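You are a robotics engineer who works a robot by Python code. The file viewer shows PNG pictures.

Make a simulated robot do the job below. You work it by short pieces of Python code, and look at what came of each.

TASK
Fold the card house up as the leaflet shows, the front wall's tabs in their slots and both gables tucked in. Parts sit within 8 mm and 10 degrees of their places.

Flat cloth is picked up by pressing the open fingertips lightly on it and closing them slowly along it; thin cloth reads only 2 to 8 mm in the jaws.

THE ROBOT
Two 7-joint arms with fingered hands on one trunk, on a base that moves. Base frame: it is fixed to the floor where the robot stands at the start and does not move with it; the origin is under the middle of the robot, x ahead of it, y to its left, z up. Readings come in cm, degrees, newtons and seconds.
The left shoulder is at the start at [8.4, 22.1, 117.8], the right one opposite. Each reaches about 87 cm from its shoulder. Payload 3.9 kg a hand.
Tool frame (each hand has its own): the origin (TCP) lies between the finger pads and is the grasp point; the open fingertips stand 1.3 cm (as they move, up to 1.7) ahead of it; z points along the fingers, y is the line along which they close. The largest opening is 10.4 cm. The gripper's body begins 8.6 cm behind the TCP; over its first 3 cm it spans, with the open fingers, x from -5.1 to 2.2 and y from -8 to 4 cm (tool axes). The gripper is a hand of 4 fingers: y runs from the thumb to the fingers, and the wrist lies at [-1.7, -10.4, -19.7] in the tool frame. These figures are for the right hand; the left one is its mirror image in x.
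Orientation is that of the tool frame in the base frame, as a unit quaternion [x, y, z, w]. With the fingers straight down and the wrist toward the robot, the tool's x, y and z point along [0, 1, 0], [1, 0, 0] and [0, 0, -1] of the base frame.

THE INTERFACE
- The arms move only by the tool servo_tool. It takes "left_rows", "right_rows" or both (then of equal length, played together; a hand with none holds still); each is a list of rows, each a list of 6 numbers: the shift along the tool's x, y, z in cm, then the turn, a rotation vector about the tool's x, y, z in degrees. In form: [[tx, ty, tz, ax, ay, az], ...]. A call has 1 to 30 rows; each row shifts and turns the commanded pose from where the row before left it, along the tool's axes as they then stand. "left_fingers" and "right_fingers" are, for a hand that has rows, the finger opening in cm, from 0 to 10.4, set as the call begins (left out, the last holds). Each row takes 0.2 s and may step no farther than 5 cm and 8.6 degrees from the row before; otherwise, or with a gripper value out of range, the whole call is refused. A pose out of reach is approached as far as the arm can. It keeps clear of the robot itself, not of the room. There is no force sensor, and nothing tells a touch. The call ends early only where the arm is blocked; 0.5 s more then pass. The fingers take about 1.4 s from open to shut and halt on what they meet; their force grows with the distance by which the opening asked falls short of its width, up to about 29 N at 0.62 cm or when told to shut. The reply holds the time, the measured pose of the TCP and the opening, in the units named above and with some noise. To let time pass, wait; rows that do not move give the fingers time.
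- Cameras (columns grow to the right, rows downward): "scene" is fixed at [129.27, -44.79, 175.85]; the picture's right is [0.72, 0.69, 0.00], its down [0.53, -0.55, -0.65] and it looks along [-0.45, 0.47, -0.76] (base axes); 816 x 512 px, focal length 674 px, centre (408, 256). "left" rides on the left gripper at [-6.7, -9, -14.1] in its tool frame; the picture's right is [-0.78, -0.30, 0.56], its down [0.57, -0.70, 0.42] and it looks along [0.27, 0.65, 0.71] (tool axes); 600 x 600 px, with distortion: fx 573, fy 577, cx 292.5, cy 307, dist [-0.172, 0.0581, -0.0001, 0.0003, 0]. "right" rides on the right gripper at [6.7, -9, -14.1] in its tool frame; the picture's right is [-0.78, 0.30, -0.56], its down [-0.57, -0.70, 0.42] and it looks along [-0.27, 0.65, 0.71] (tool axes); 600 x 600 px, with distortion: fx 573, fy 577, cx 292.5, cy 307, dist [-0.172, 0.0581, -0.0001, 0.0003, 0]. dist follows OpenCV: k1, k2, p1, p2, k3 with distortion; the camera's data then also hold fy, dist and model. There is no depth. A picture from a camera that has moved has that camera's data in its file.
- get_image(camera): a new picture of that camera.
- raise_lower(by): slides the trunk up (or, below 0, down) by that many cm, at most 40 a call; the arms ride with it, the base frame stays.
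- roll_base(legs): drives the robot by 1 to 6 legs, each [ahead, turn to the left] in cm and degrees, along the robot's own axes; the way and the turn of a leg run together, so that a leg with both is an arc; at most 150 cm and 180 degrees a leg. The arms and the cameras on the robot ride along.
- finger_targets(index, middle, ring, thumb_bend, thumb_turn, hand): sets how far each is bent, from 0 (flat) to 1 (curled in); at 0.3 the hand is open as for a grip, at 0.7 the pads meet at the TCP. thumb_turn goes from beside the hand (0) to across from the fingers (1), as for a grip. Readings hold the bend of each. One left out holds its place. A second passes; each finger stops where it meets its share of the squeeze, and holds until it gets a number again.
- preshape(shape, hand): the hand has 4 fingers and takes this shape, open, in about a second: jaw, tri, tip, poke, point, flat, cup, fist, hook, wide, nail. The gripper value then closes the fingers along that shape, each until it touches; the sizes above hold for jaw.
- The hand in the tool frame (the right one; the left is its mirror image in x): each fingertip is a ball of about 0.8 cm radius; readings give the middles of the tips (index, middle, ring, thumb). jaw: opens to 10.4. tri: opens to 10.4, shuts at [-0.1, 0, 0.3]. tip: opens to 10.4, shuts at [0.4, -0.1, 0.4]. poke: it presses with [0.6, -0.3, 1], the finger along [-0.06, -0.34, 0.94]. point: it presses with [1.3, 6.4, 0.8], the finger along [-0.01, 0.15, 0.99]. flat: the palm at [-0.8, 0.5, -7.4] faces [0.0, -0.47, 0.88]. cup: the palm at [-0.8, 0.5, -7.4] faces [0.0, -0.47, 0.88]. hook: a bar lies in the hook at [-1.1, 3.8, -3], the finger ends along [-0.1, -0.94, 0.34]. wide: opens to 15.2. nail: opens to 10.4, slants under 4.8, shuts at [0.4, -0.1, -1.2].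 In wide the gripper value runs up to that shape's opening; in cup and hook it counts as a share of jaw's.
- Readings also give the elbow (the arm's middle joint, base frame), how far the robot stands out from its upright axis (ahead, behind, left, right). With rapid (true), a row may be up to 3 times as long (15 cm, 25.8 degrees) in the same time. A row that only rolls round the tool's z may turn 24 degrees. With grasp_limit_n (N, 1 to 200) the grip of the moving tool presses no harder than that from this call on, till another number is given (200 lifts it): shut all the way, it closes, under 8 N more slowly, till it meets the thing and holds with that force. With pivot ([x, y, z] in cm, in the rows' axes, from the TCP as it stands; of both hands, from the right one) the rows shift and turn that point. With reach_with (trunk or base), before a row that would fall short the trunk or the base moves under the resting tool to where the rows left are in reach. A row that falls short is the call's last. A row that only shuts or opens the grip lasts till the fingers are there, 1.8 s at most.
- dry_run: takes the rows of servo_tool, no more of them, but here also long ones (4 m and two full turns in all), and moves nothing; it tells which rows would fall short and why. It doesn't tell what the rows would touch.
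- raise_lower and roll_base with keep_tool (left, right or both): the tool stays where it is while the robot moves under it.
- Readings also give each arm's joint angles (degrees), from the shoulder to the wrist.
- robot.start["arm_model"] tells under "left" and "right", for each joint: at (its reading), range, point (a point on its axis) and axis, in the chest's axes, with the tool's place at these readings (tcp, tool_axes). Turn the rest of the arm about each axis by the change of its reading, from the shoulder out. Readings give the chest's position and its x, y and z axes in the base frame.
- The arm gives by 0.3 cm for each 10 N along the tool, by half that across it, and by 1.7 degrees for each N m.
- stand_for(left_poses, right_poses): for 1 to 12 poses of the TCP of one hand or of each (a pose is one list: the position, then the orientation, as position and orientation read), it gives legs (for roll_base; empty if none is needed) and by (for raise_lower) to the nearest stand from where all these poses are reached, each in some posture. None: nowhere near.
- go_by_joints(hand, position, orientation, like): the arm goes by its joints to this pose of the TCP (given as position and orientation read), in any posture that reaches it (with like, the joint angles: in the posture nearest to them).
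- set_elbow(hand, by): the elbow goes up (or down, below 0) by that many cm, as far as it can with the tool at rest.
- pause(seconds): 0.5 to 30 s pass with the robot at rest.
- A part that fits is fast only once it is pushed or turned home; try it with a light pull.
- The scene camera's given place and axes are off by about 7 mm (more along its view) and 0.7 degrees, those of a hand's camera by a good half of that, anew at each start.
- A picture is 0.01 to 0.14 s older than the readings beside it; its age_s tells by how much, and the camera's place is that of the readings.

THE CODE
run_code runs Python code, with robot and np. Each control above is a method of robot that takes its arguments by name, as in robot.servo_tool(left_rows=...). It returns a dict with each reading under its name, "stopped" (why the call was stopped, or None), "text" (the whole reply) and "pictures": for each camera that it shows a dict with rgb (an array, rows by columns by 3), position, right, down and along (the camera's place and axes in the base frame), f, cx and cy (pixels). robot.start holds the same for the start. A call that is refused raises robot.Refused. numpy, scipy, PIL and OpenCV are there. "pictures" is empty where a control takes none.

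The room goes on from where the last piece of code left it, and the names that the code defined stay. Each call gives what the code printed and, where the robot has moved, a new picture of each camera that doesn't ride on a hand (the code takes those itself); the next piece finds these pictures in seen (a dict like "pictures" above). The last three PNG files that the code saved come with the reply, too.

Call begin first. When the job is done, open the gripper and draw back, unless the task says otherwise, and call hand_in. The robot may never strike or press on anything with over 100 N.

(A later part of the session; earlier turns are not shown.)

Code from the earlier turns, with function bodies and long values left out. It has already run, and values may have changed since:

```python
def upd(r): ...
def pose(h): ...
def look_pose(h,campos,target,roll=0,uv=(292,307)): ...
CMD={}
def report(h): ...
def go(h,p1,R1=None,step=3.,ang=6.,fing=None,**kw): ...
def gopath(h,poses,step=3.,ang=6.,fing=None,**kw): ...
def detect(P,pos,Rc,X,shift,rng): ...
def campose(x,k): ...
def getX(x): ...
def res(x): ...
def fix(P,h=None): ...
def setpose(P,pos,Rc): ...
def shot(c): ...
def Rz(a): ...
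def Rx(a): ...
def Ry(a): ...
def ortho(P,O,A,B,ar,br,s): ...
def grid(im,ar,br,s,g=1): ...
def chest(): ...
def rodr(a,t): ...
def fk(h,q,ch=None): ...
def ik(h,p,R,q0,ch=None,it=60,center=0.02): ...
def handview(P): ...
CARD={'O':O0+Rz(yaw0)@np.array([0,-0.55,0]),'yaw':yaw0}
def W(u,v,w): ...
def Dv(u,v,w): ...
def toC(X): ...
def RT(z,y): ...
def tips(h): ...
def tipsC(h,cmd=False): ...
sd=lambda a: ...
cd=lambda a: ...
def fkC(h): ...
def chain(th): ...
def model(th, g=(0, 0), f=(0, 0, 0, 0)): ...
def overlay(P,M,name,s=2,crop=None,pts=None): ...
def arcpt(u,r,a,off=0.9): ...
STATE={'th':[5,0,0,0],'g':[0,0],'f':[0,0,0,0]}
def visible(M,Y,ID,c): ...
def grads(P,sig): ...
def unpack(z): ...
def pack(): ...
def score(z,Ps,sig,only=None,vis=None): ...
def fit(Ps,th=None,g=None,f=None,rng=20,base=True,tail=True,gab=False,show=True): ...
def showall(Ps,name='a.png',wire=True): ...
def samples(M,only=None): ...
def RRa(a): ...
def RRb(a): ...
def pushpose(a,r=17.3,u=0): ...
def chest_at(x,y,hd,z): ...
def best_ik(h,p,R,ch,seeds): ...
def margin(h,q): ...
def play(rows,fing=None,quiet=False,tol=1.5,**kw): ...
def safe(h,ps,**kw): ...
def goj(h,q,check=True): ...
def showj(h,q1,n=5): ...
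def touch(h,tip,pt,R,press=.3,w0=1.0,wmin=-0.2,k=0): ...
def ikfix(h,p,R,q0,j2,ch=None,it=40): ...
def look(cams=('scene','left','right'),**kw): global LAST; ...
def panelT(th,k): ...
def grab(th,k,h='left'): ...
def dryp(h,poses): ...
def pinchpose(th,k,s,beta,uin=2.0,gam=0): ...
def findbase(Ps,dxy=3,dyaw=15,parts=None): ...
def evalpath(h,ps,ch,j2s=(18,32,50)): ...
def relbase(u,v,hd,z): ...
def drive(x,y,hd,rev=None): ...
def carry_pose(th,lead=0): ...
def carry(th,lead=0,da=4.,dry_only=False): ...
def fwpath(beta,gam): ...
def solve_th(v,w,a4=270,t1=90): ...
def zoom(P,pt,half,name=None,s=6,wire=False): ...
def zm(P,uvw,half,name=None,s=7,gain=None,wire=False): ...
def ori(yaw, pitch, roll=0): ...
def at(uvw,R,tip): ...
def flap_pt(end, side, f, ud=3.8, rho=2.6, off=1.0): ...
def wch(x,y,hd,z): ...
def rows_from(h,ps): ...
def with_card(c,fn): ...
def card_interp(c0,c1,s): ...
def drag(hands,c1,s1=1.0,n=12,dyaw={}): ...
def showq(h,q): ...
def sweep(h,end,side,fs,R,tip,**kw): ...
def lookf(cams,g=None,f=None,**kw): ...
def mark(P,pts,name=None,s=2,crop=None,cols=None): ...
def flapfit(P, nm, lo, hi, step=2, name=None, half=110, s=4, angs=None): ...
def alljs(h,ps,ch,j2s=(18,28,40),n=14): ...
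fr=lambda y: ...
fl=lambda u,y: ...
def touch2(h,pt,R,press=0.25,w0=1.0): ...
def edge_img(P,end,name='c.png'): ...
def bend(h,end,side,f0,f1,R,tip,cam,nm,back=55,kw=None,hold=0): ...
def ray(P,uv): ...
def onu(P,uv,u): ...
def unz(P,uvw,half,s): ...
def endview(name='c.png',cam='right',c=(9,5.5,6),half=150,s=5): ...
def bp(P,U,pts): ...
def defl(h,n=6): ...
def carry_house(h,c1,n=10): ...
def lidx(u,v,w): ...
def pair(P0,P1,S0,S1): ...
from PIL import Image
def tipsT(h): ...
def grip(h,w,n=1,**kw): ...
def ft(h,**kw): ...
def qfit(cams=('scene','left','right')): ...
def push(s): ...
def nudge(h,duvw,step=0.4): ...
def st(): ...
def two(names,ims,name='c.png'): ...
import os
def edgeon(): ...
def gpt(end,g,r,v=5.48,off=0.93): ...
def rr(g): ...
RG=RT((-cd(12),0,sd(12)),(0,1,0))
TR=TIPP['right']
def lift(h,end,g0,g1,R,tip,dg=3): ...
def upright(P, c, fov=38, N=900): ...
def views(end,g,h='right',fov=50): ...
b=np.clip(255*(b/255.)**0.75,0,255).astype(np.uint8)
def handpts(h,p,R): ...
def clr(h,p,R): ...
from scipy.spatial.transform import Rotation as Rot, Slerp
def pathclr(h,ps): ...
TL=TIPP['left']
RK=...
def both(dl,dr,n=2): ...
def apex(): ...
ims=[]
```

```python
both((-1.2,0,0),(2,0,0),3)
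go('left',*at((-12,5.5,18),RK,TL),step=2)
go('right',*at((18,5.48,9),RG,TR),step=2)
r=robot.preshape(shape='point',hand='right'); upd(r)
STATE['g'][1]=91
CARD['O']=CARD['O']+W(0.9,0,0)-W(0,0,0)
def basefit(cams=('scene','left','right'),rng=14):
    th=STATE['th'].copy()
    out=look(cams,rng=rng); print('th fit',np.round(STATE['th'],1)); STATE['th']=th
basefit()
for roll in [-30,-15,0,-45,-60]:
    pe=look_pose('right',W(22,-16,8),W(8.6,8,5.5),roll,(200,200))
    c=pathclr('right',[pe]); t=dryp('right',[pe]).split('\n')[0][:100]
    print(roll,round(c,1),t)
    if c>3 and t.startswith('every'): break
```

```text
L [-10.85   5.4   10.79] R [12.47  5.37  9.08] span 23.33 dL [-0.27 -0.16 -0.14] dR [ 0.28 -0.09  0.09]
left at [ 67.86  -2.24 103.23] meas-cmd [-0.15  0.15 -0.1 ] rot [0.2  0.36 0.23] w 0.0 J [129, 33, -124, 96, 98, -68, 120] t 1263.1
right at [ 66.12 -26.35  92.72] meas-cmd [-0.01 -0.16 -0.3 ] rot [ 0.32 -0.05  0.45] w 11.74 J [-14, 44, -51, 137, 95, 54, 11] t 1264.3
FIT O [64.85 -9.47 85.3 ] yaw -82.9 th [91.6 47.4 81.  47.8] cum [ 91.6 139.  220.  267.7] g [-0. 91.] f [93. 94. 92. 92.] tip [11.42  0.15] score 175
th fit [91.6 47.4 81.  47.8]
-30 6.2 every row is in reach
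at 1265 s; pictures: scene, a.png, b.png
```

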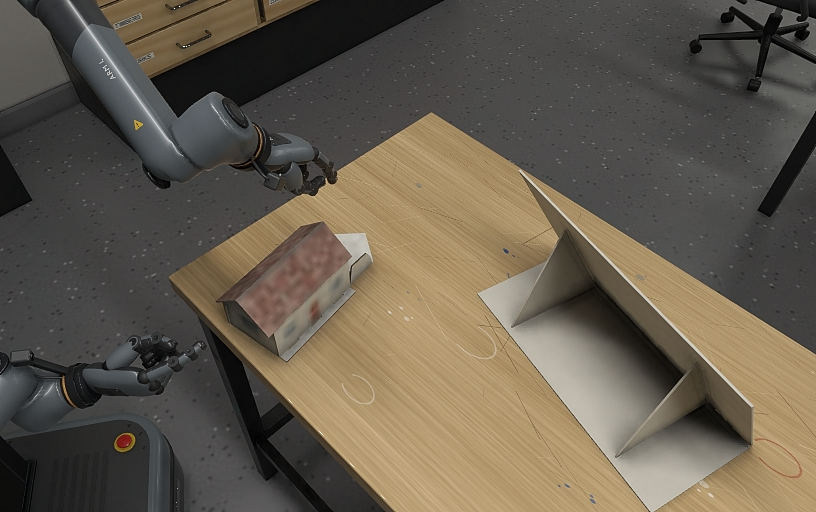

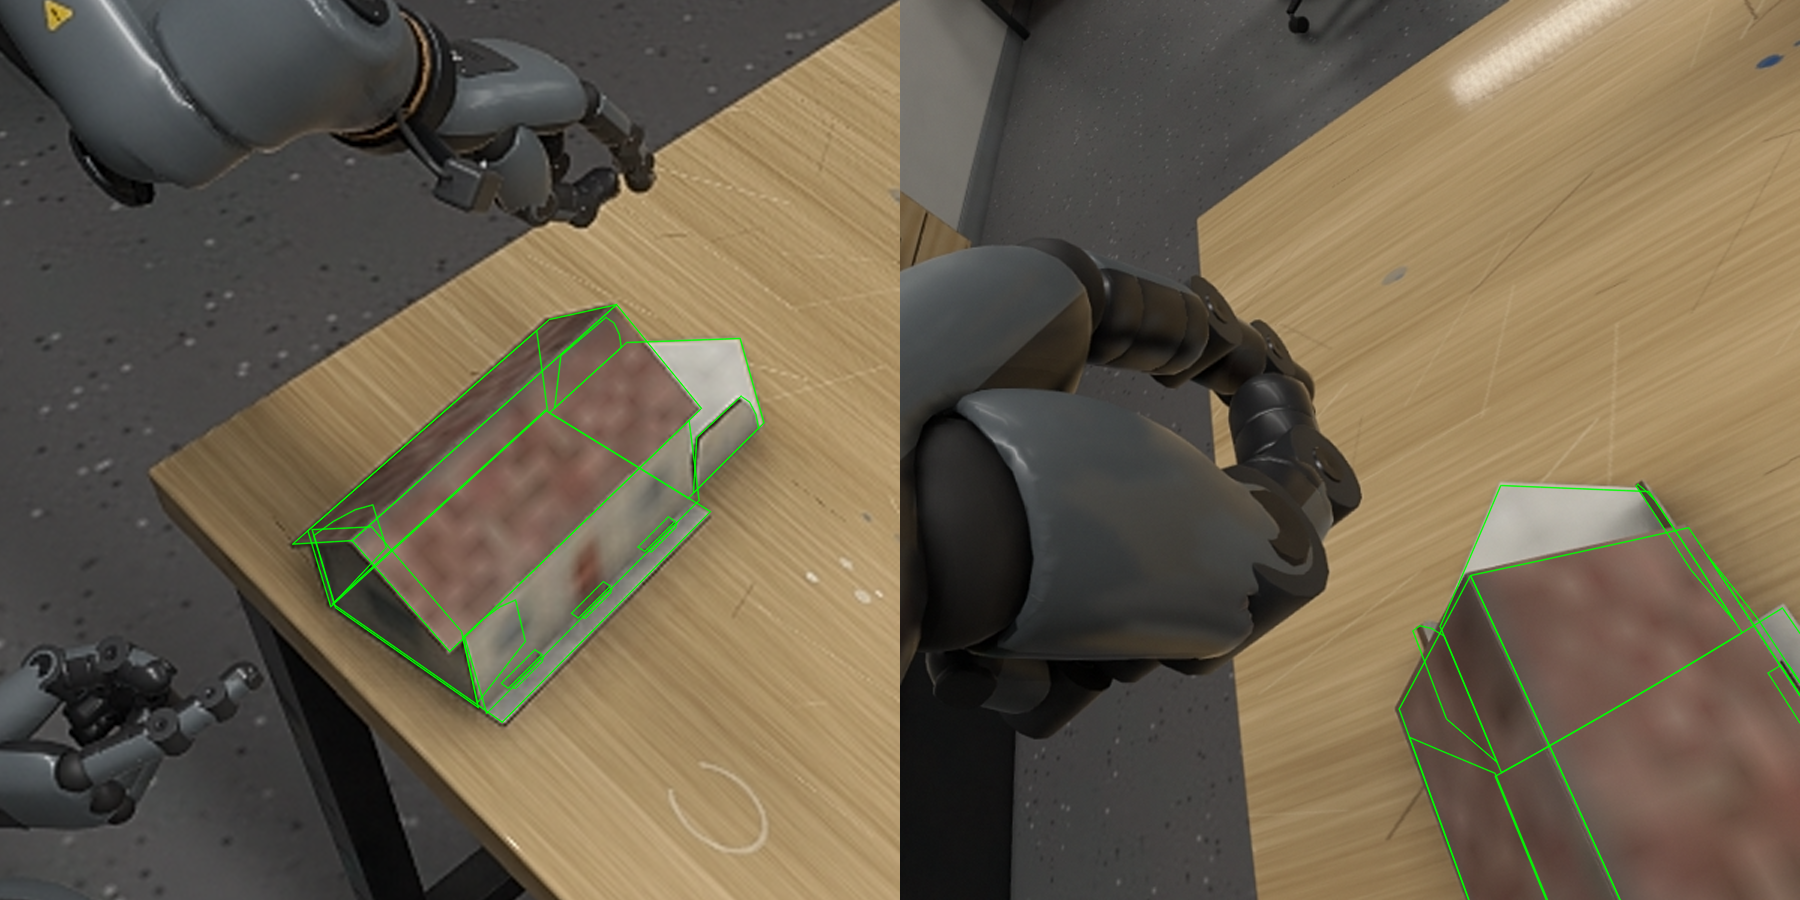

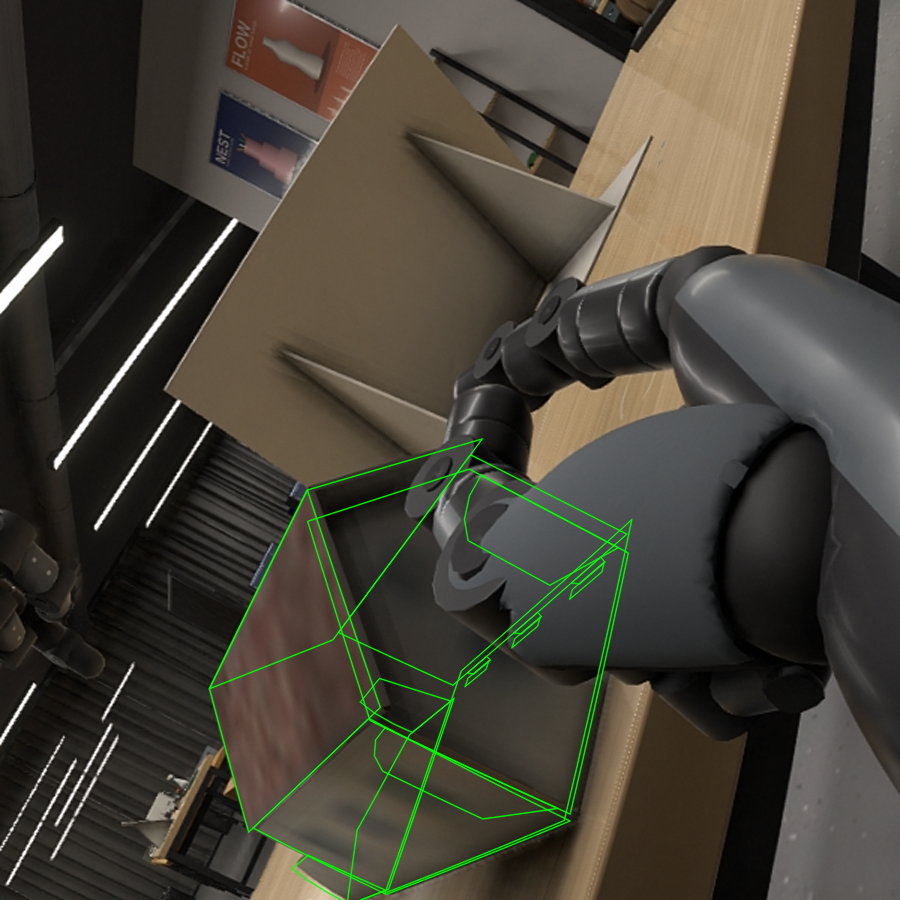

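```python
safe('right',[pe])
def avgshot(c,n=4):
    Ps=[shot(c) for i in range(n)]
    P=dict(Ps[-1]); P['rgb']=np.mean([p['rgb'].astype(float) for p in Ps],0).astype(np.uint8); return P
Pr=avgshot('right')
a,pr=upright(Pr,(8.7,6.5,5.6),30,1500); a=np.clip(255*(a/255.*1.3)**0.7,0,255).astype(np.uint8)
Image.fromarray(a).save('c.png')
for q in [(8.65,10.89,0),(8.65,10.89,6.7),(8.66,10.75,0),(8.66,10.75,6.7),(8.16,10.75,6.7),(9.7,5.5,11.3),(8.66,5.5,11.1),(8.66,8,9),(8.16,8,9),(9.7,8,9.25)]: print(q,np.round(pr(q)))
```

```text
right at [ 67.88 -28.51  87.43] meas-cmd [-0.12 -0.19 -0.03] rot [0.2  0.14 0.1 ] w 0.0 J [45, 50, -83, 142, 152, 116, -76] t 1270.0
(8.65, 10.89, 0) [ 949. 1223.]
(8.65, 10.89, 6.7) [953. 616.]
(8.66, 10.75, 0) [ 944. 1226.]
(8.66, 10.75, 6.7) [948. 616.]
(8.16, 10.75, 6.7) [907. 615.]
(9.7, 5.5, 11.3) [790. 121.]
(8.66, 5.5, 11.1) [690. 152.]
(8.66, 8, 9) [824. 394.]
(8.16, 8, 9) [780. 395.]
(9.7, 8, 9.25) [918. 366.]
at 1270 s; pictures: scene, c.png
```

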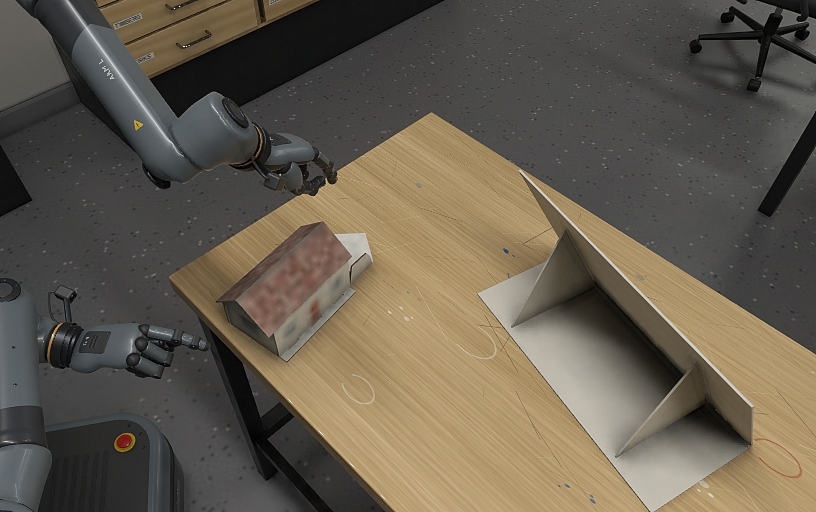

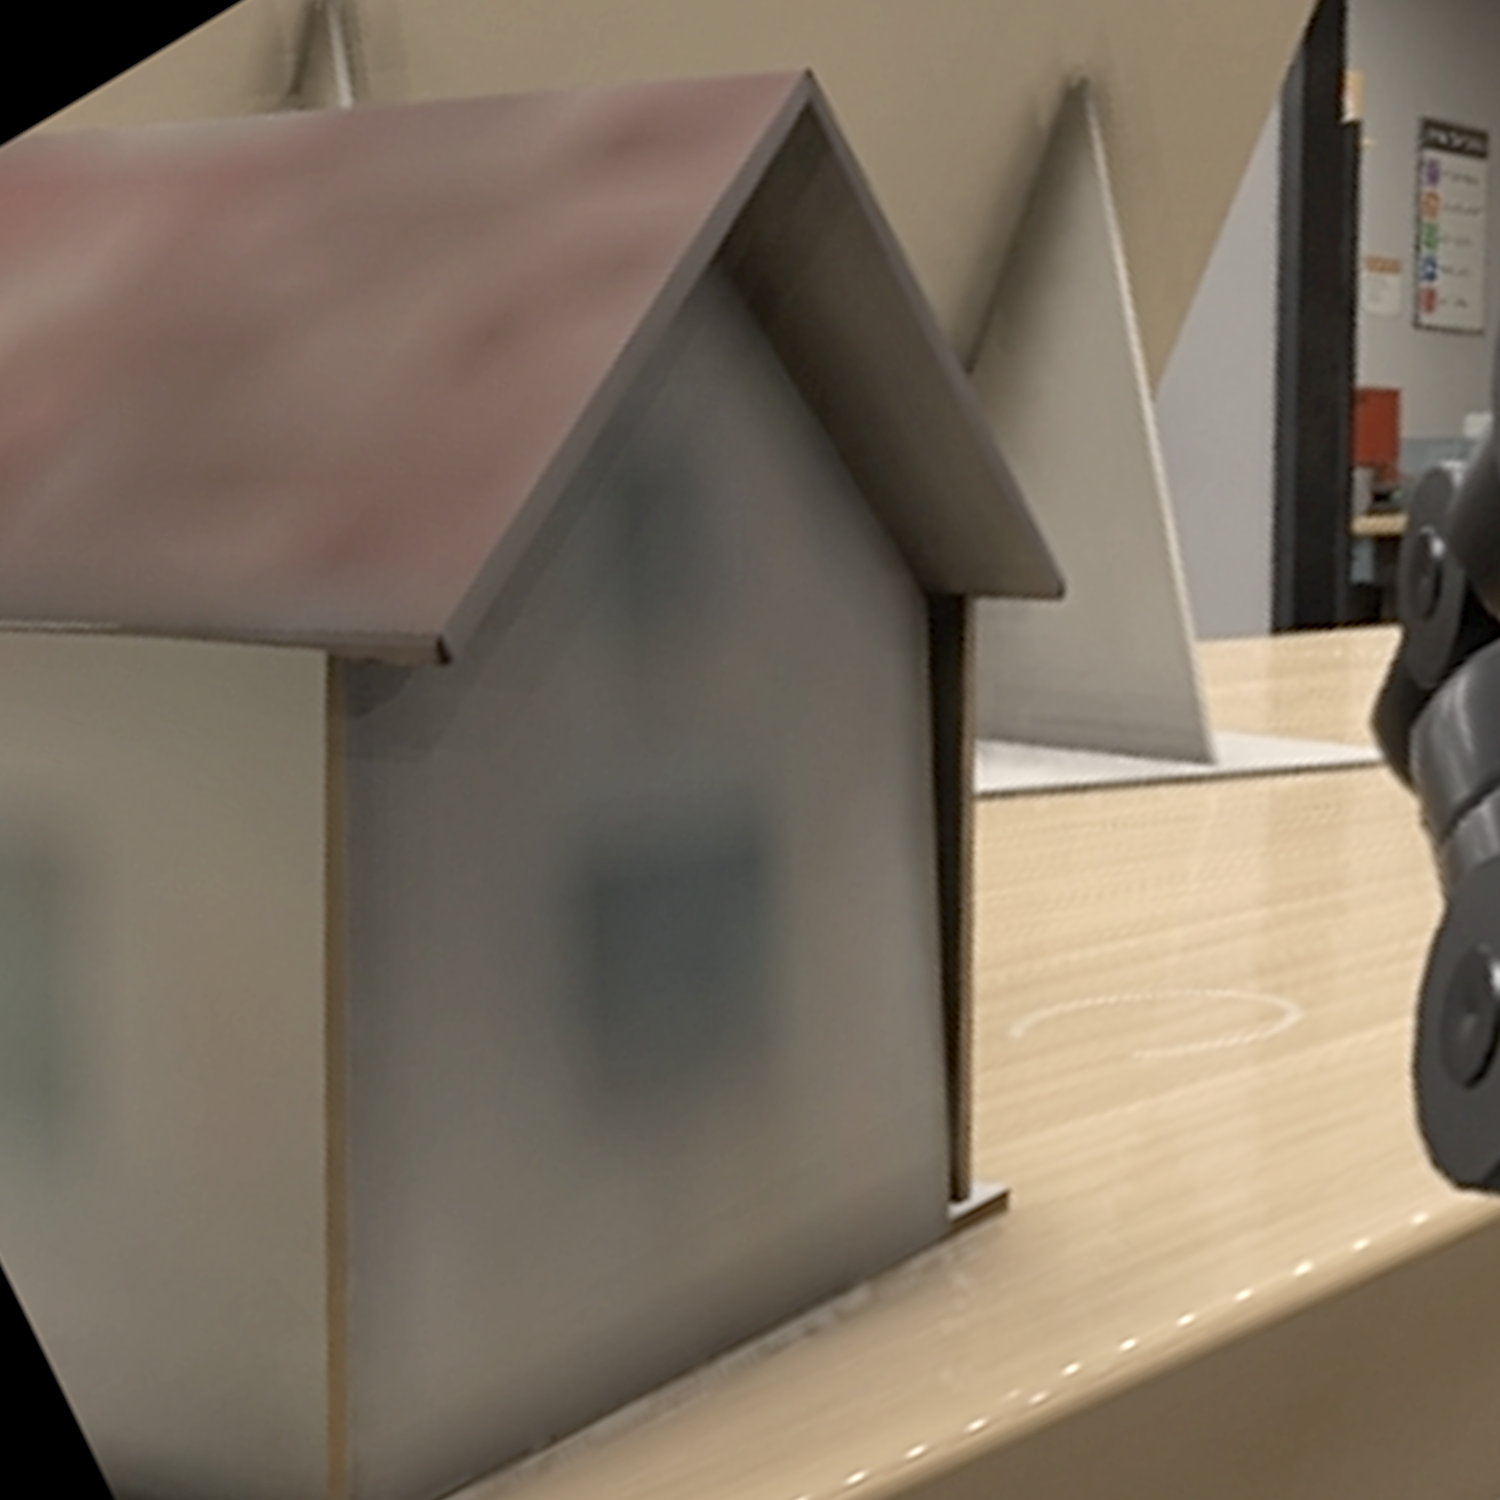

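```python
STATE['g'][1]=92.9
r=robot.preshape(shape='wide',hand='left'); upd(r)
r=grip('left',13.5,3)
C0={'O':CARD['O'].copy(),'yaw':float(CARD['yaw'])}
C1={'O':np.array([65.8,-5.55,85.3]),'yaw':-2.0}
def inC(C,uvw): return C['O']+Rz(C['yaw'])@np.array(uvw,float)
print(np.round(W(1,2,3),3),np.round(inC(C0,(1,2,3)),3))
RH=ori(90,90)
g0=np.array([1.0,5.5,6.5])
def turn_poses(C0,C1,g0,R0,n=14):
    a=inC(C0,g0); b=inC(C1,g0); out=[]
    for t in np.linspace(0,1,n+1)[1:]:
        out.append((a+(b-a)*t, Rz((C1['yaw']-C0['yaw'])*t)@R0))
    return out
ps=[(W(1,5.5,19),RH),(W(*g0),RH)]
print(dryp('left',ps+turn_poses(C0,C1,g0,RH,4)))
```

```text
[ 66.96 -10.22  88.3 ] [ 66.96 -10.22  88.3 ]
every row is in reach
left fingertips at the last pose, as now bent (base frame): [[68.5, 7.6, 92.4], [66.0, 7.8, 92.3], [63.5, 7.7, 92.7], [66.6, -7.4, 92.2]]
at 1273 s; pictures: scene
```

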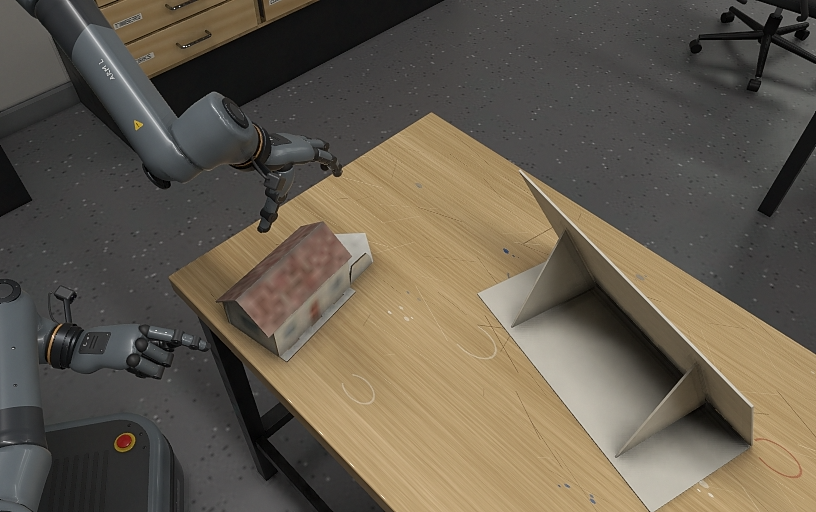

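```python
pe=look_pose('right',W(41,5.5,10),W(10,5.5,5),0,(190,215))
print(pathclr('right',[pe])); safe('right',[pe])
safe('left',[(W(1,5.5,19),RH)])
go('left',W(1,5.5,6.3),RH,step=1.5)
Pr=shot('right'); a,_=upright(Pr,(1,5.5,8),30,900)
r=grip('left',9.5,6,grasp_limit_n=5); print(r['left_grip_width'],np.round(tipsC('left'),2).tolist()); report('left')
Pr=shot('right'); b,_=upright(Pr,(1,5.5,8),30,900)
Image.fromarray(np.clip(255*(np.hstack([a,b])/255.)**0.7,0,255).astype(np.uint8)).save('c.png')
```

```text
6.24616710991449
Traceback (most recent call last):
  File "code212", line 2, in <module>
    print(pathclr('right',[pe])); safe('right',[pe])
                                  ~~~~^^^^^^^^^^^^^^
  File "code34", line 23, in safe
    if not t.startswith('every'): raise RuntimeError(t[:400])
                                  ^^^^^^^^^^^^^^^^^^^^^^^^^^^
RuntimeError: right hand would fall short: row 2, 3, 4, 5, 6, 7, 8 (row 2: joint 4, 5 at its end (1 is at the shoulder); short by 1.2 cm and 7.0 degrees; another posture of the arm reaches the last pose; with reach_with the robot looks for a place from which the rows are in reach)
right fingertips at the last pose, as now bent (base frame): [[77.3, -28.8, 90.3], [79.9, -37.6, 89.1], [81.6, -38.0, 88.2], [77.2,
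at 1273 s; pictures: scene
```

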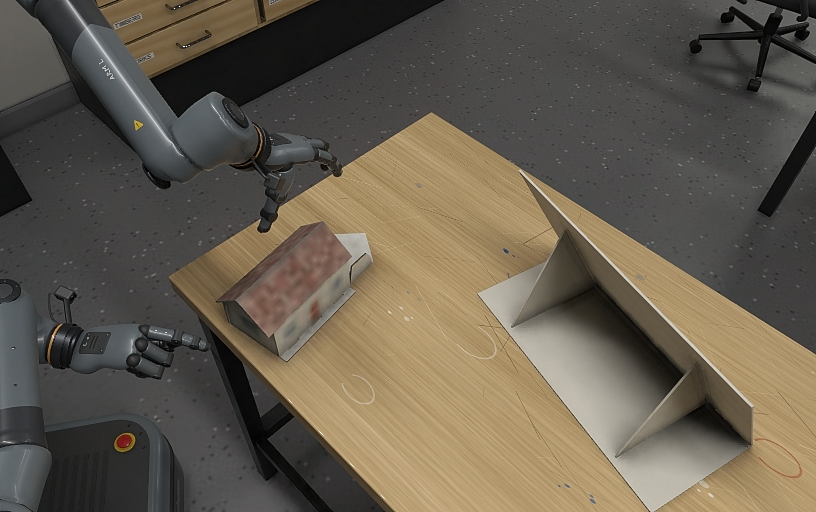

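```python
ps=[at((17,5.48,9),RG,TR),pe]
print(pathclr('right',ps)); safe('right',ps)
safe('left',[(W(1,5.5,19),RH)])
go('left',W(1,5.5,6.3),RH,step=1.5)
Pr=shot('right'); a,_=upright(Pr,(1,5.5,8),30,900)
r=grip('left',9.5,6,grasp_limit_n=5); print(r['left_grip_width'],np.round(tipsC('left'),2).tolist()); report('left')
Pr=shot('right'); b,_=upright(Pr,(1,5.5,8),30,900)
Image.fromarray(np.clip(255*(np.hstack([a,b])/255.)**0.7,0,255).astype(np.uint8)).save('c.png')
```

```text
6.24616710991449
right at [ 76.48 -33.87  86.39] meas-cmd [ 0.03 -0.1  -0.16] rot [0.07 0.06 0.01] w 0.0 J [69, 99, -126, 132, 73, 39, 25] t 1279.1
left at [ 70.34  -9.52 104.08] meas-cmd [-0.09  0.27 -0.22] rot [ 0.23  0.26 -0.03] w 13.48 J [121, 54, -112, 109, 102, -31, 27] t 1282.8
left at [70.39 -9.38 91.44] meas-cmd [-0.04  0.41 -0.16] rot [0.24 0.1  0.13] w 13.48 J [110, 47, -122, 107, 70, -17, 52] t 1284.9
10.76 [[1.88, 11.68, 6.26], [-0.44, 11.12, 5.96], [-2.85, 11.25, 6.34], [0.77, -1.23, 6.63]]
left at [70.48 -9.48 91.68] meas-cmd [0.05 0.31 0.08] rot [ 0.18 -0.31  0.21] w 10.76 J [110, 48, -122, 108, 69, -17, 53] t 1286.9
at 1287 s; pictures: scene, c.png
```

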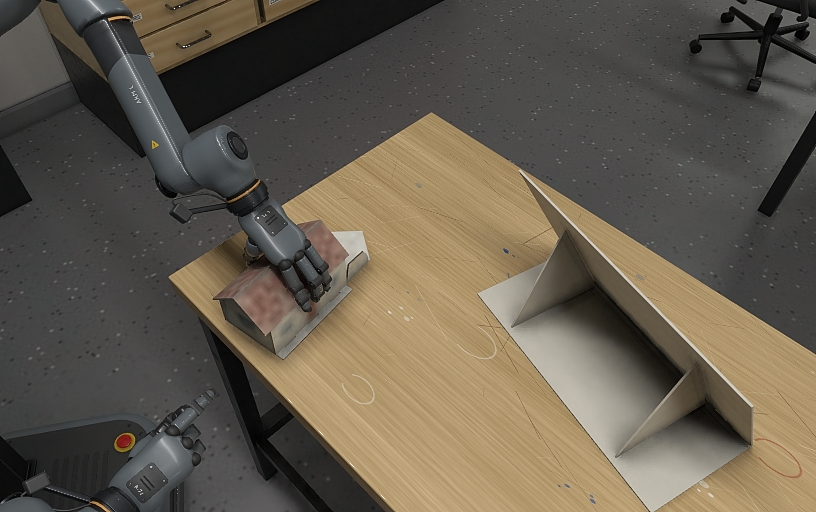

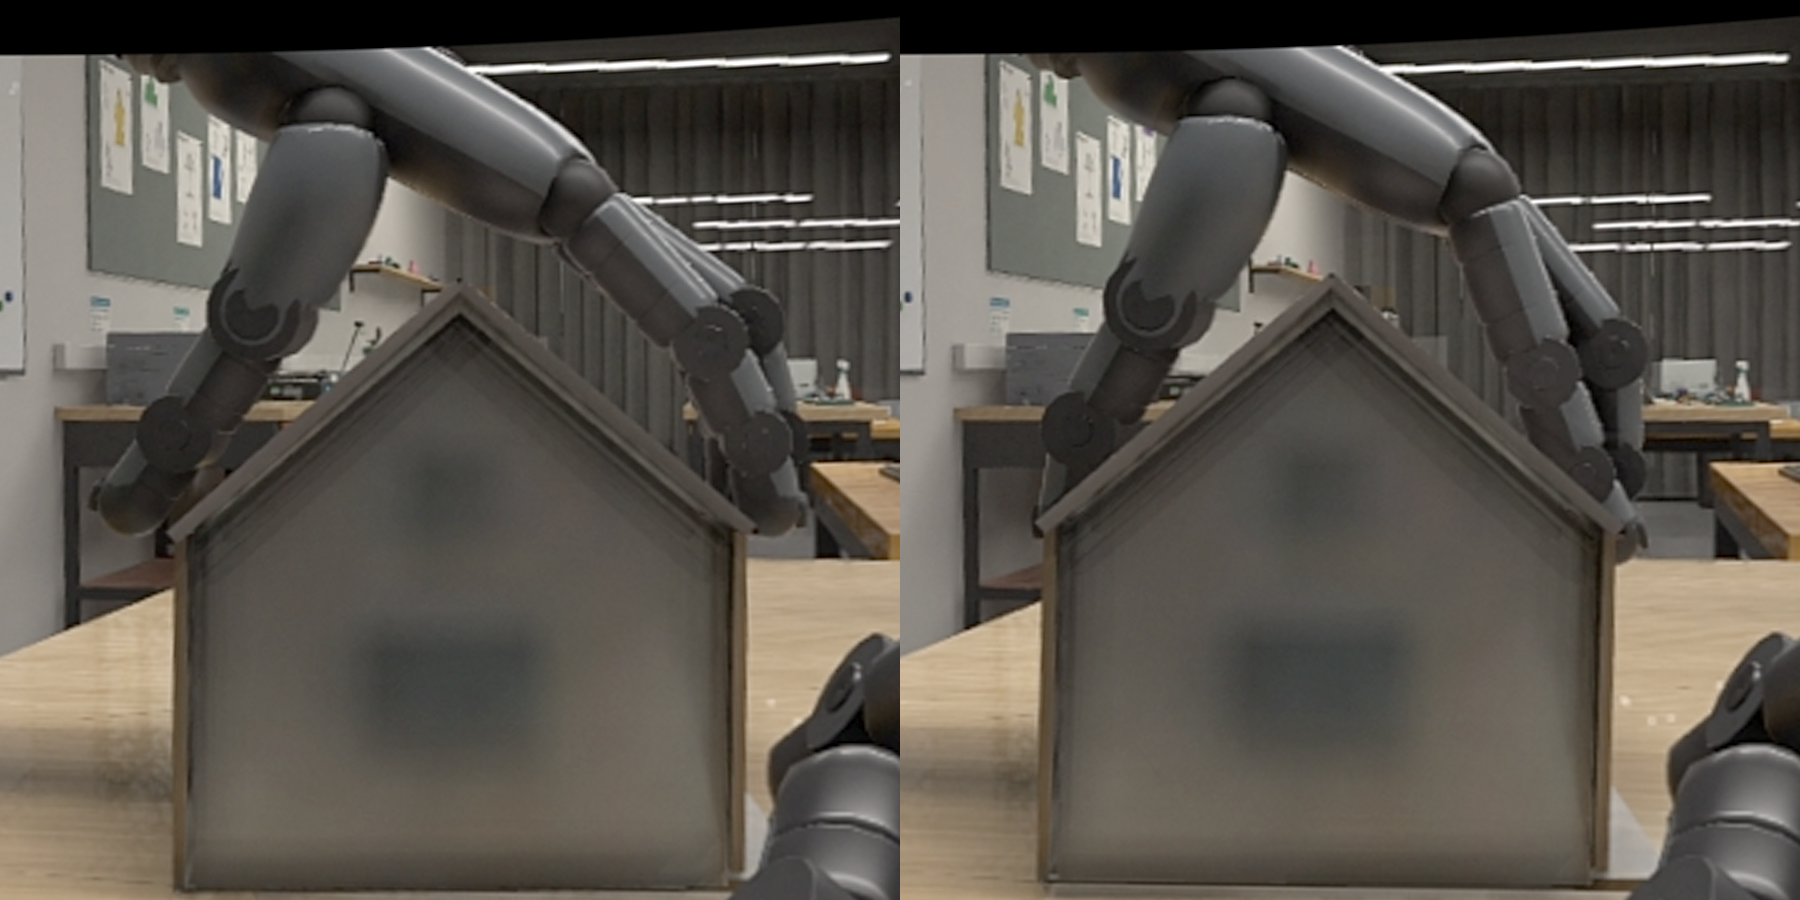

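```python
CARD['O']=CARD['O']+W(0,-0.5,0)-W(0,0,0)
C0={'O':CARD['O'].copy(),'yaw':float(CARD['yaw'])}
g0=toC(CMD['left'][0]); print(g0)
TP=turn_poses(C0,C1,g0,CMD['left'][1],27)
def setcard(k):
    t=(k+1)/27; CARD['yaw']=C0['yaw']+(C1['yaw']-C0['yaw'])*t
    CARD['O']=TP[k][0]-Rz(CARD['yaw'])@g0
gopath('left',TP[:9],step=1.5,ang=4); setcard(8)
print(CARD)
basefit(('scene','right'))
```

```text
[1.  6.  6.3]
left at [69.28 -6.26 91.67] meas-cmd [-0.01  0.13  0.07] rot [ 0.03 -0.67 -0.26] w 10.94 J [104, 50, -115, 109, 53, -37, 84] t 1289.2
{'O': array([63.76, -8.92, 85.3 ]), 'yaw': -55.94284994025789}
FIT O [63.78 -9.1  85.3 ] yaw -56.0 th [93.8 42.  90.5 38.5] cum [ 93.8 135.7 226.2 264.8] g [-0. 93.] f [93. 94. 92. 92.] tip [11.22 -0.11] score 125
th fit [93.8 42.  90.5 38.5]
at 1289 s; pictures: scene, a.png
```

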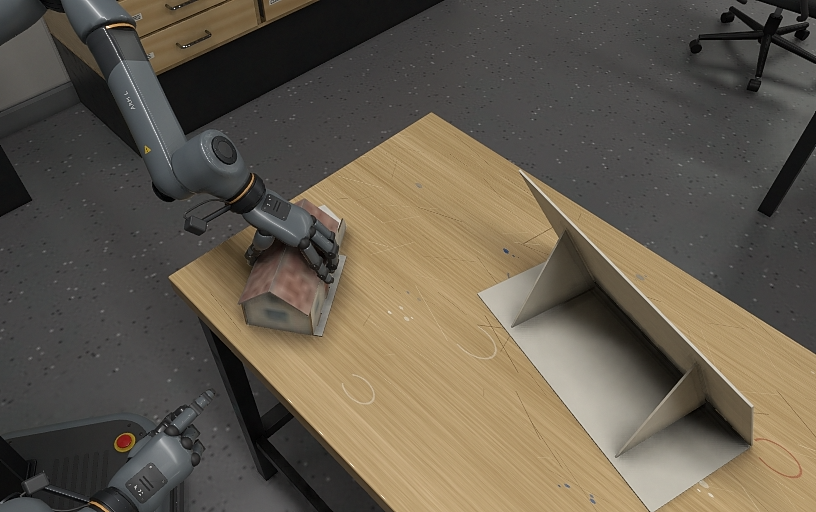

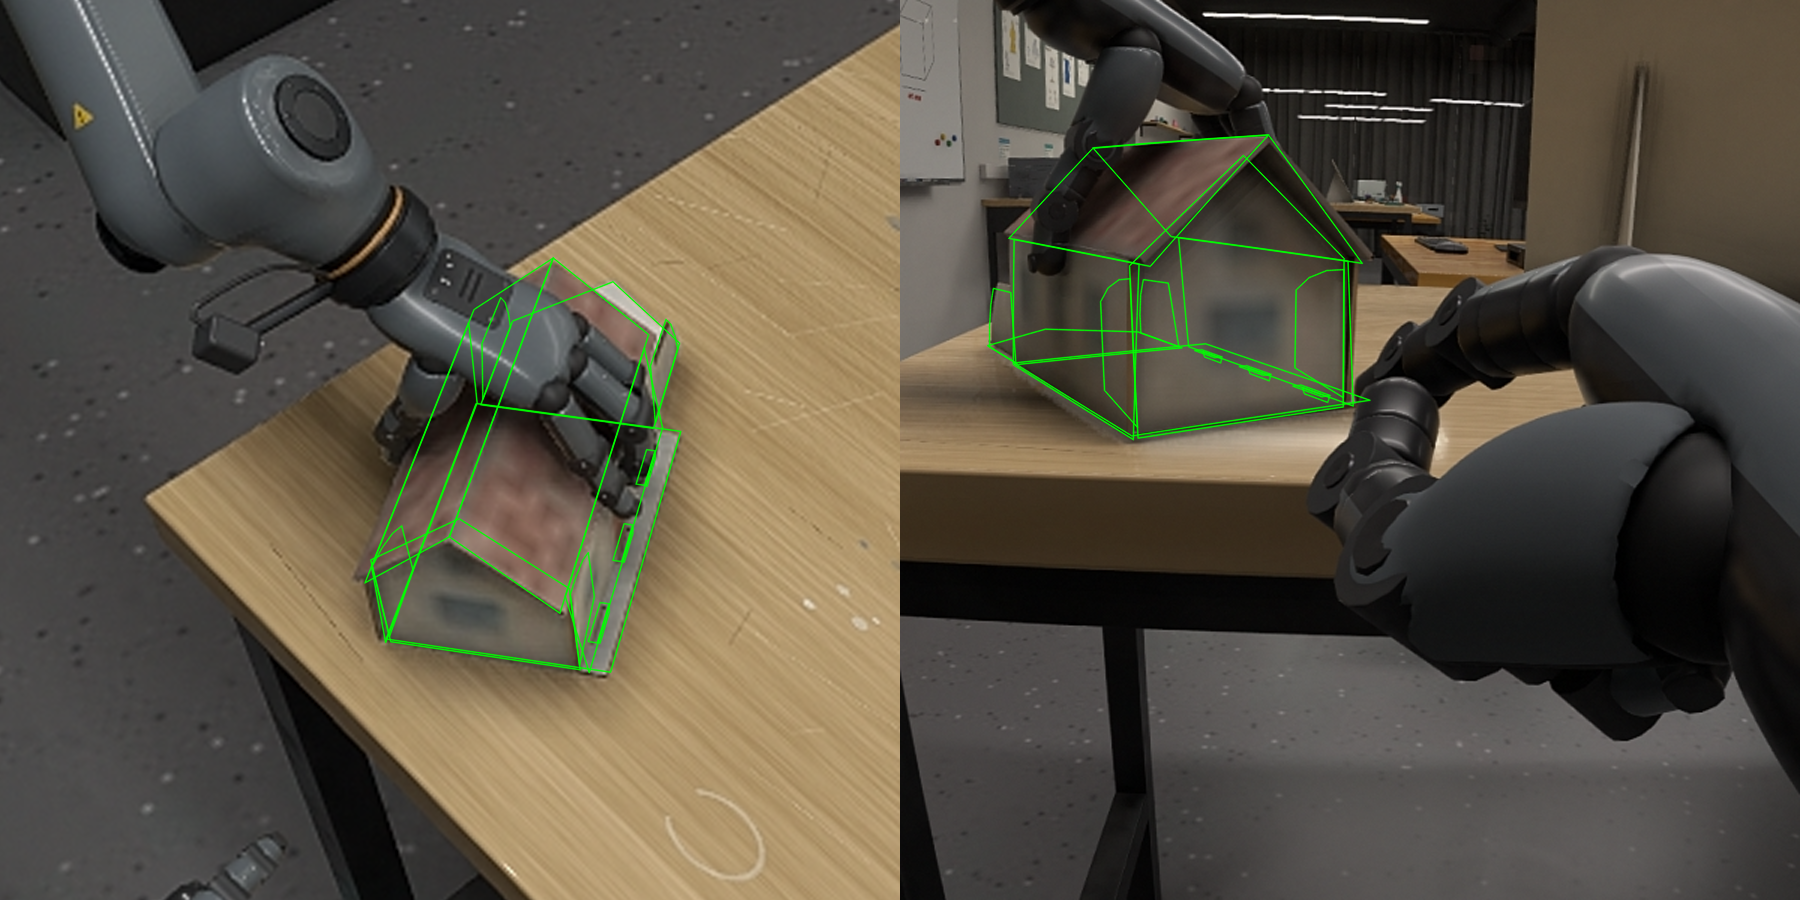

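```python
gopath('left',TP[9:],step=1.5,ang=4); setcard(26)
nudge('left',(0,0,-0.25))
r=grip('left',13.5,4,grasp_limit_n=40)
p,R=CMD['left']
go('left',p+np.array([0,0,13.]),R,step=2)
print(CARD)
basefit(('scene','right','left'))
```

```text
left at [66.86  0.67 91.6 ] meas-cmd [-0.15  0.26 -0.  ] rot [ 0.69 -0.13 -0.06] w 10.51 J [103, 41, -112, 98, 67, -69, 119] t 1293.2
left at [66.87  0.67 91.58] meas-cmd [-0.14  0.26  0.23] rot [ 0.8  -0.13 -0.06] w 10.51 J [103, 41, -112, 98, 67, -69, 119] t 1293.5
left at [ 66.95   0.46 104.44] meas-cmd [-0.06  0.05  0.09] rot [ 0.46 -0.01 -0.06] w 13.55 J [114, 47, -106, 99, 79, -77, 108] t 1297.4
{'O': array([65.8 , -5.55, 85.3 ]), 'yaw': -2.0}
FIT O [66.   -5.27 85.3 ] yaw -2.6 th [88.9 49.3 80.8 50.4] cum [ 88.9 138.2 219.  269.3] g [-0. 93.] f [93. 94. 92. 92.] tip [10.91  0.32] score 110
th fit [88.9 49.3 80.8 50.4]
at 1297 s; pictures: scene, a.png, b.png
```

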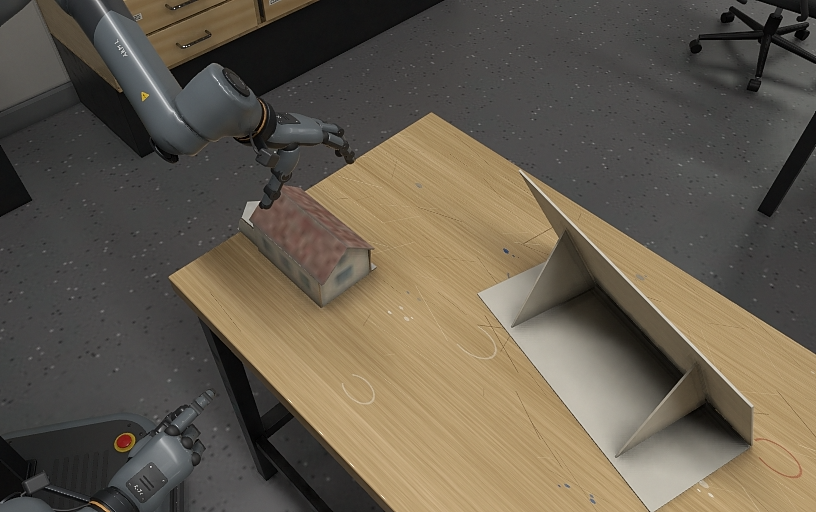

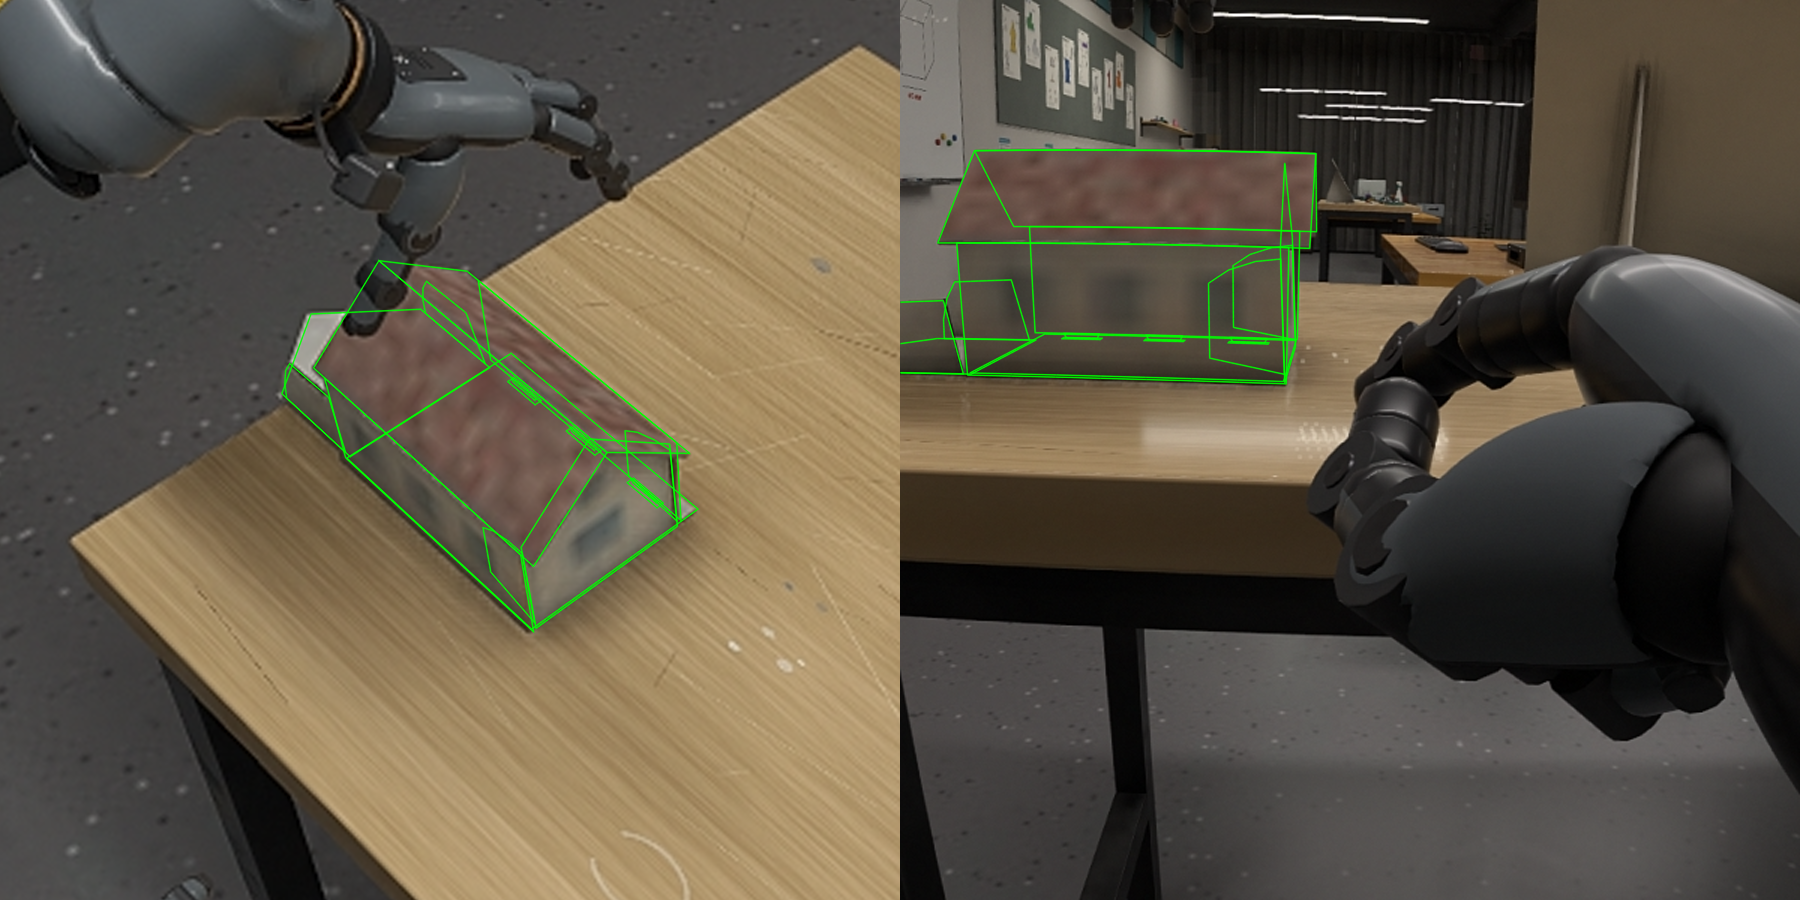

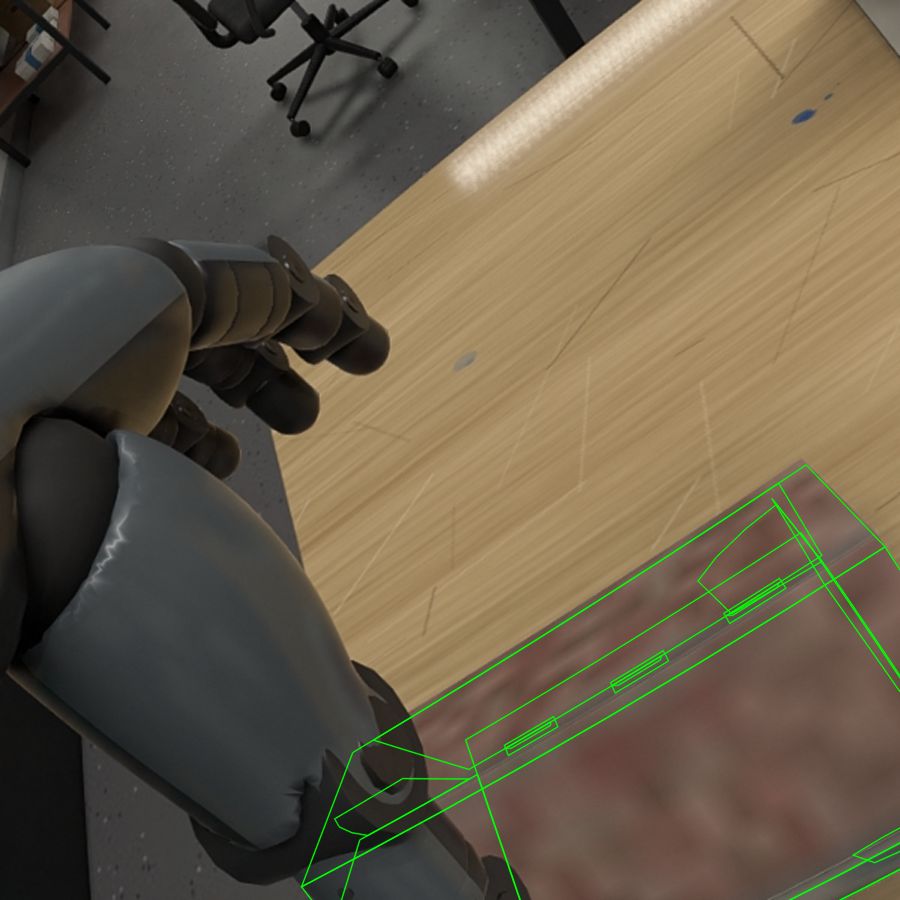

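```python
RGL=RT((cd(12),0,sd(12)),(0,1,0)); print(np.round(RGL,2))
peL=look_pose('left',W(-41,5.5,10),W(-10,5.5,4),0,(395,215)); print(np.round(toC(peL[0]),1))
pl=[at((-24,5.48,-2.5),RGL,TL),at((-17.35,5.48,-2.2),RGL,TL)]+[at(gpt('N',g,rr(g)),RGL,TL) for g in (30,60,90)]
RHr=ori(90,90); RKr=ori(0,90)
prh=[(W(-2,5.5,18),RHr),(W(-2,5.5,8.4),RHr)]
prk=[at((12,5.5,18),RKr,TR),at((10.5,5.5,10.8),RKr,TR)]
def q7(p,R): return list(np.round(p,2))+list(np.round(Rot.from_matrix(R).as_quat(),4))
for nm,L,Rr in [('lift+hold',pl,prh),('lift+back',pl,prk),('view',[peL],prh),('all',pl+[peL],prh+prk)]:
    try:
        r=robot.stand_for(left_poses=[q7(*x) for x in L],right_poses=[q7(*x) for x in Rr]); print(nm,r['text'][:300])
    except Exception as e: print(nm,'ERR',e)
print(dryp('left',[(W(-20,5,20),CMD['left'][1]),at((-26,5.48,8),RGL,TL)]+pl)[:400])
print(dryp('right',[(CMD['right'][0]+np.array([0,0,18.]),CMD['right'][1])]+prh)[:400])
```

```text
[[ 0.21  0.05  0.98]
 [-0.01  1.   -0.05]
 [-0.98  0.    0.21]]
[-25.8   8.6   0.8]
lift+hold legs: [[0.0, 15.0]]
by: 0.0
lift+back legs: [[0.0, -90.0], [-7.5, 0.0], [0.0, 105.0]]
by: 0.0
view legs: [[0.0, -90.0], [-15.0, 0.0], [0.0, 90.0]]
by: 0.0
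all legs: [[0.0, 45.0], [10.61, 0.0], [0.0, -30.0]]
by: 0.0
every row is in reach
left fingertips at the last pose, as now bent (base frame): [[56.0, 2.0, 92.6], [56.6, 2.1, 90.2], [56.8, 2.1, 87.7], [55.6, -13.1, 91.2]]
right hand would fall short: row 15, 16 (row 15: the arm would meet the other arm; short by 3.6 cm and 5.0 degrees; the last pose is in reach with the trunk moved by 15.0 cm; with reach_with the robot looks for a place from which the rows are in reach)
right fingertips at the last pose, as now bent (base frame): [[62.9, 6.5, 93.8], [65.0, -0.6, 99.4], [66.9, -1.0, 99.9], [62.3, 3.2, 96.4]]
at 1297 s; pictures: scene
```

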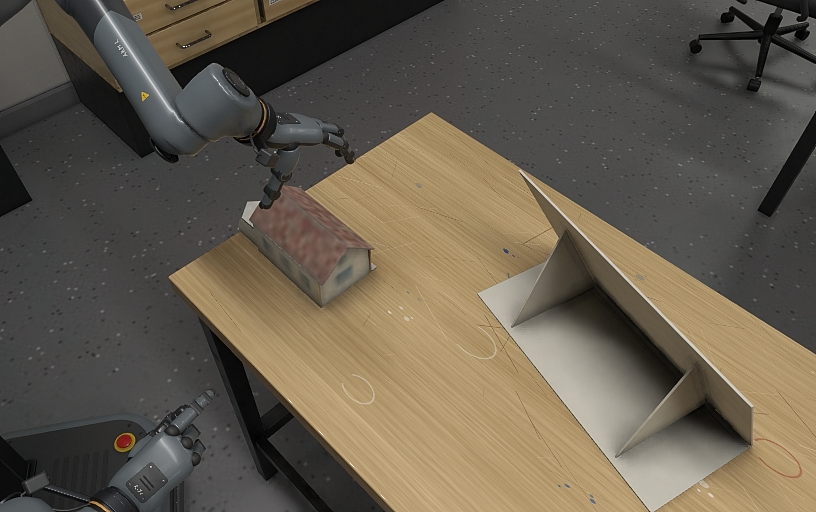

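```python
r=robot.preshape(shape='point',hand='left'); upd(r)
ps=[(W(-20,5,20),CMD['left'][1]),at((-26,5.48,8),RGL,TL)]
safe('left',ps)
good=[]
for roll in [0,30,60,90,120,-30]:
  for cam in [(-41,5.5,10),(-36,5.5,9)]:
    for uv in [(395,215),(300,200),(450,300)]:
        pe=look_pose('left',W(*cam),W(-10,5.5,4),roll,uv)
        X=np.array([toC(x) for x in handpts('left',*pe)])
        if X[:,0].max()>-21.5 and X[:,2].min()<5: continue
        t=dryp('left',[pe]).split('\n')[0]
        print(roll,cam,uv,t[:90])
        if t.startswith('every'): good.append((roll,cam,uv))
    if good: break
  if good: break
```

```text
left at [40.18 -4.66 92.08] meas-cmd [-0.05  0.26  0.06] rot [0.17 0.39 0.29] w 0.0 J [-34, 40, -12, 121, 24, 24, 102] t 1305.7
30 (-41, 5.5, 10) (395, 215) every row is in reach
30 (-41, 5.5, 10) (450, 300) every row is in reach
at 1306 s; pictures: scene
```

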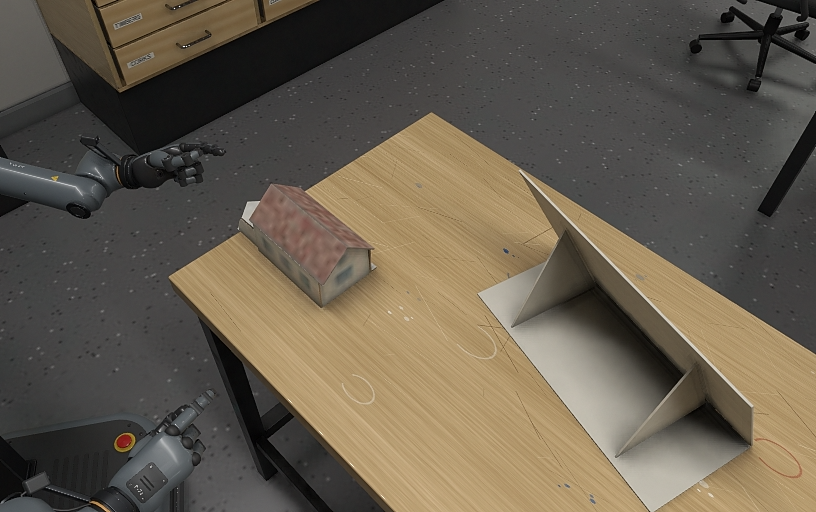

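```python
peL=look_pose('left',W(-41,5.5,10),W(-10,5.5,4),30,(395,215))
print(np.round([toC(x) for x in handpts('left',*peL)][:3],1))
safe('left',[peL])
basefit(('scene','left','right'))
Pl=avgshot('left')
a,pr=upright(Pl,(-10,5.5,5),29,1500); a=np.clip(255*(a/255.*1.2)**0.65,0,255).astype(np.uint8)
Image.fromarray(a).save('c.png'); os.remove('b.png')
```

```text
[[-20.3  10.4   6.9]
 [-24.5   9.9   7.1]
 [-29.4  12.8   6.8]]
left at [40.98  7.52 88.3 ] meas-cmd [-0.17  0.34 -0.09] rot [0.29 0.17 0.01] w 0.0 J [14, 72, -36, 75, -18, 56, 79] t 1309.8
FIT O [65.94 -5.47 85.3 ] yaw -2.3 th [90.1 49.2 80.9 46.6] cum [ 90.1 139.3 220.2 266.8] g [-0. 93.] f [93. 94. 92. 92.] tip [11.35  0.11] score 230
th fit [90.1 49.2 80.9 46.6]
at 1310 s; pictures: scene, a.png, c.png
```

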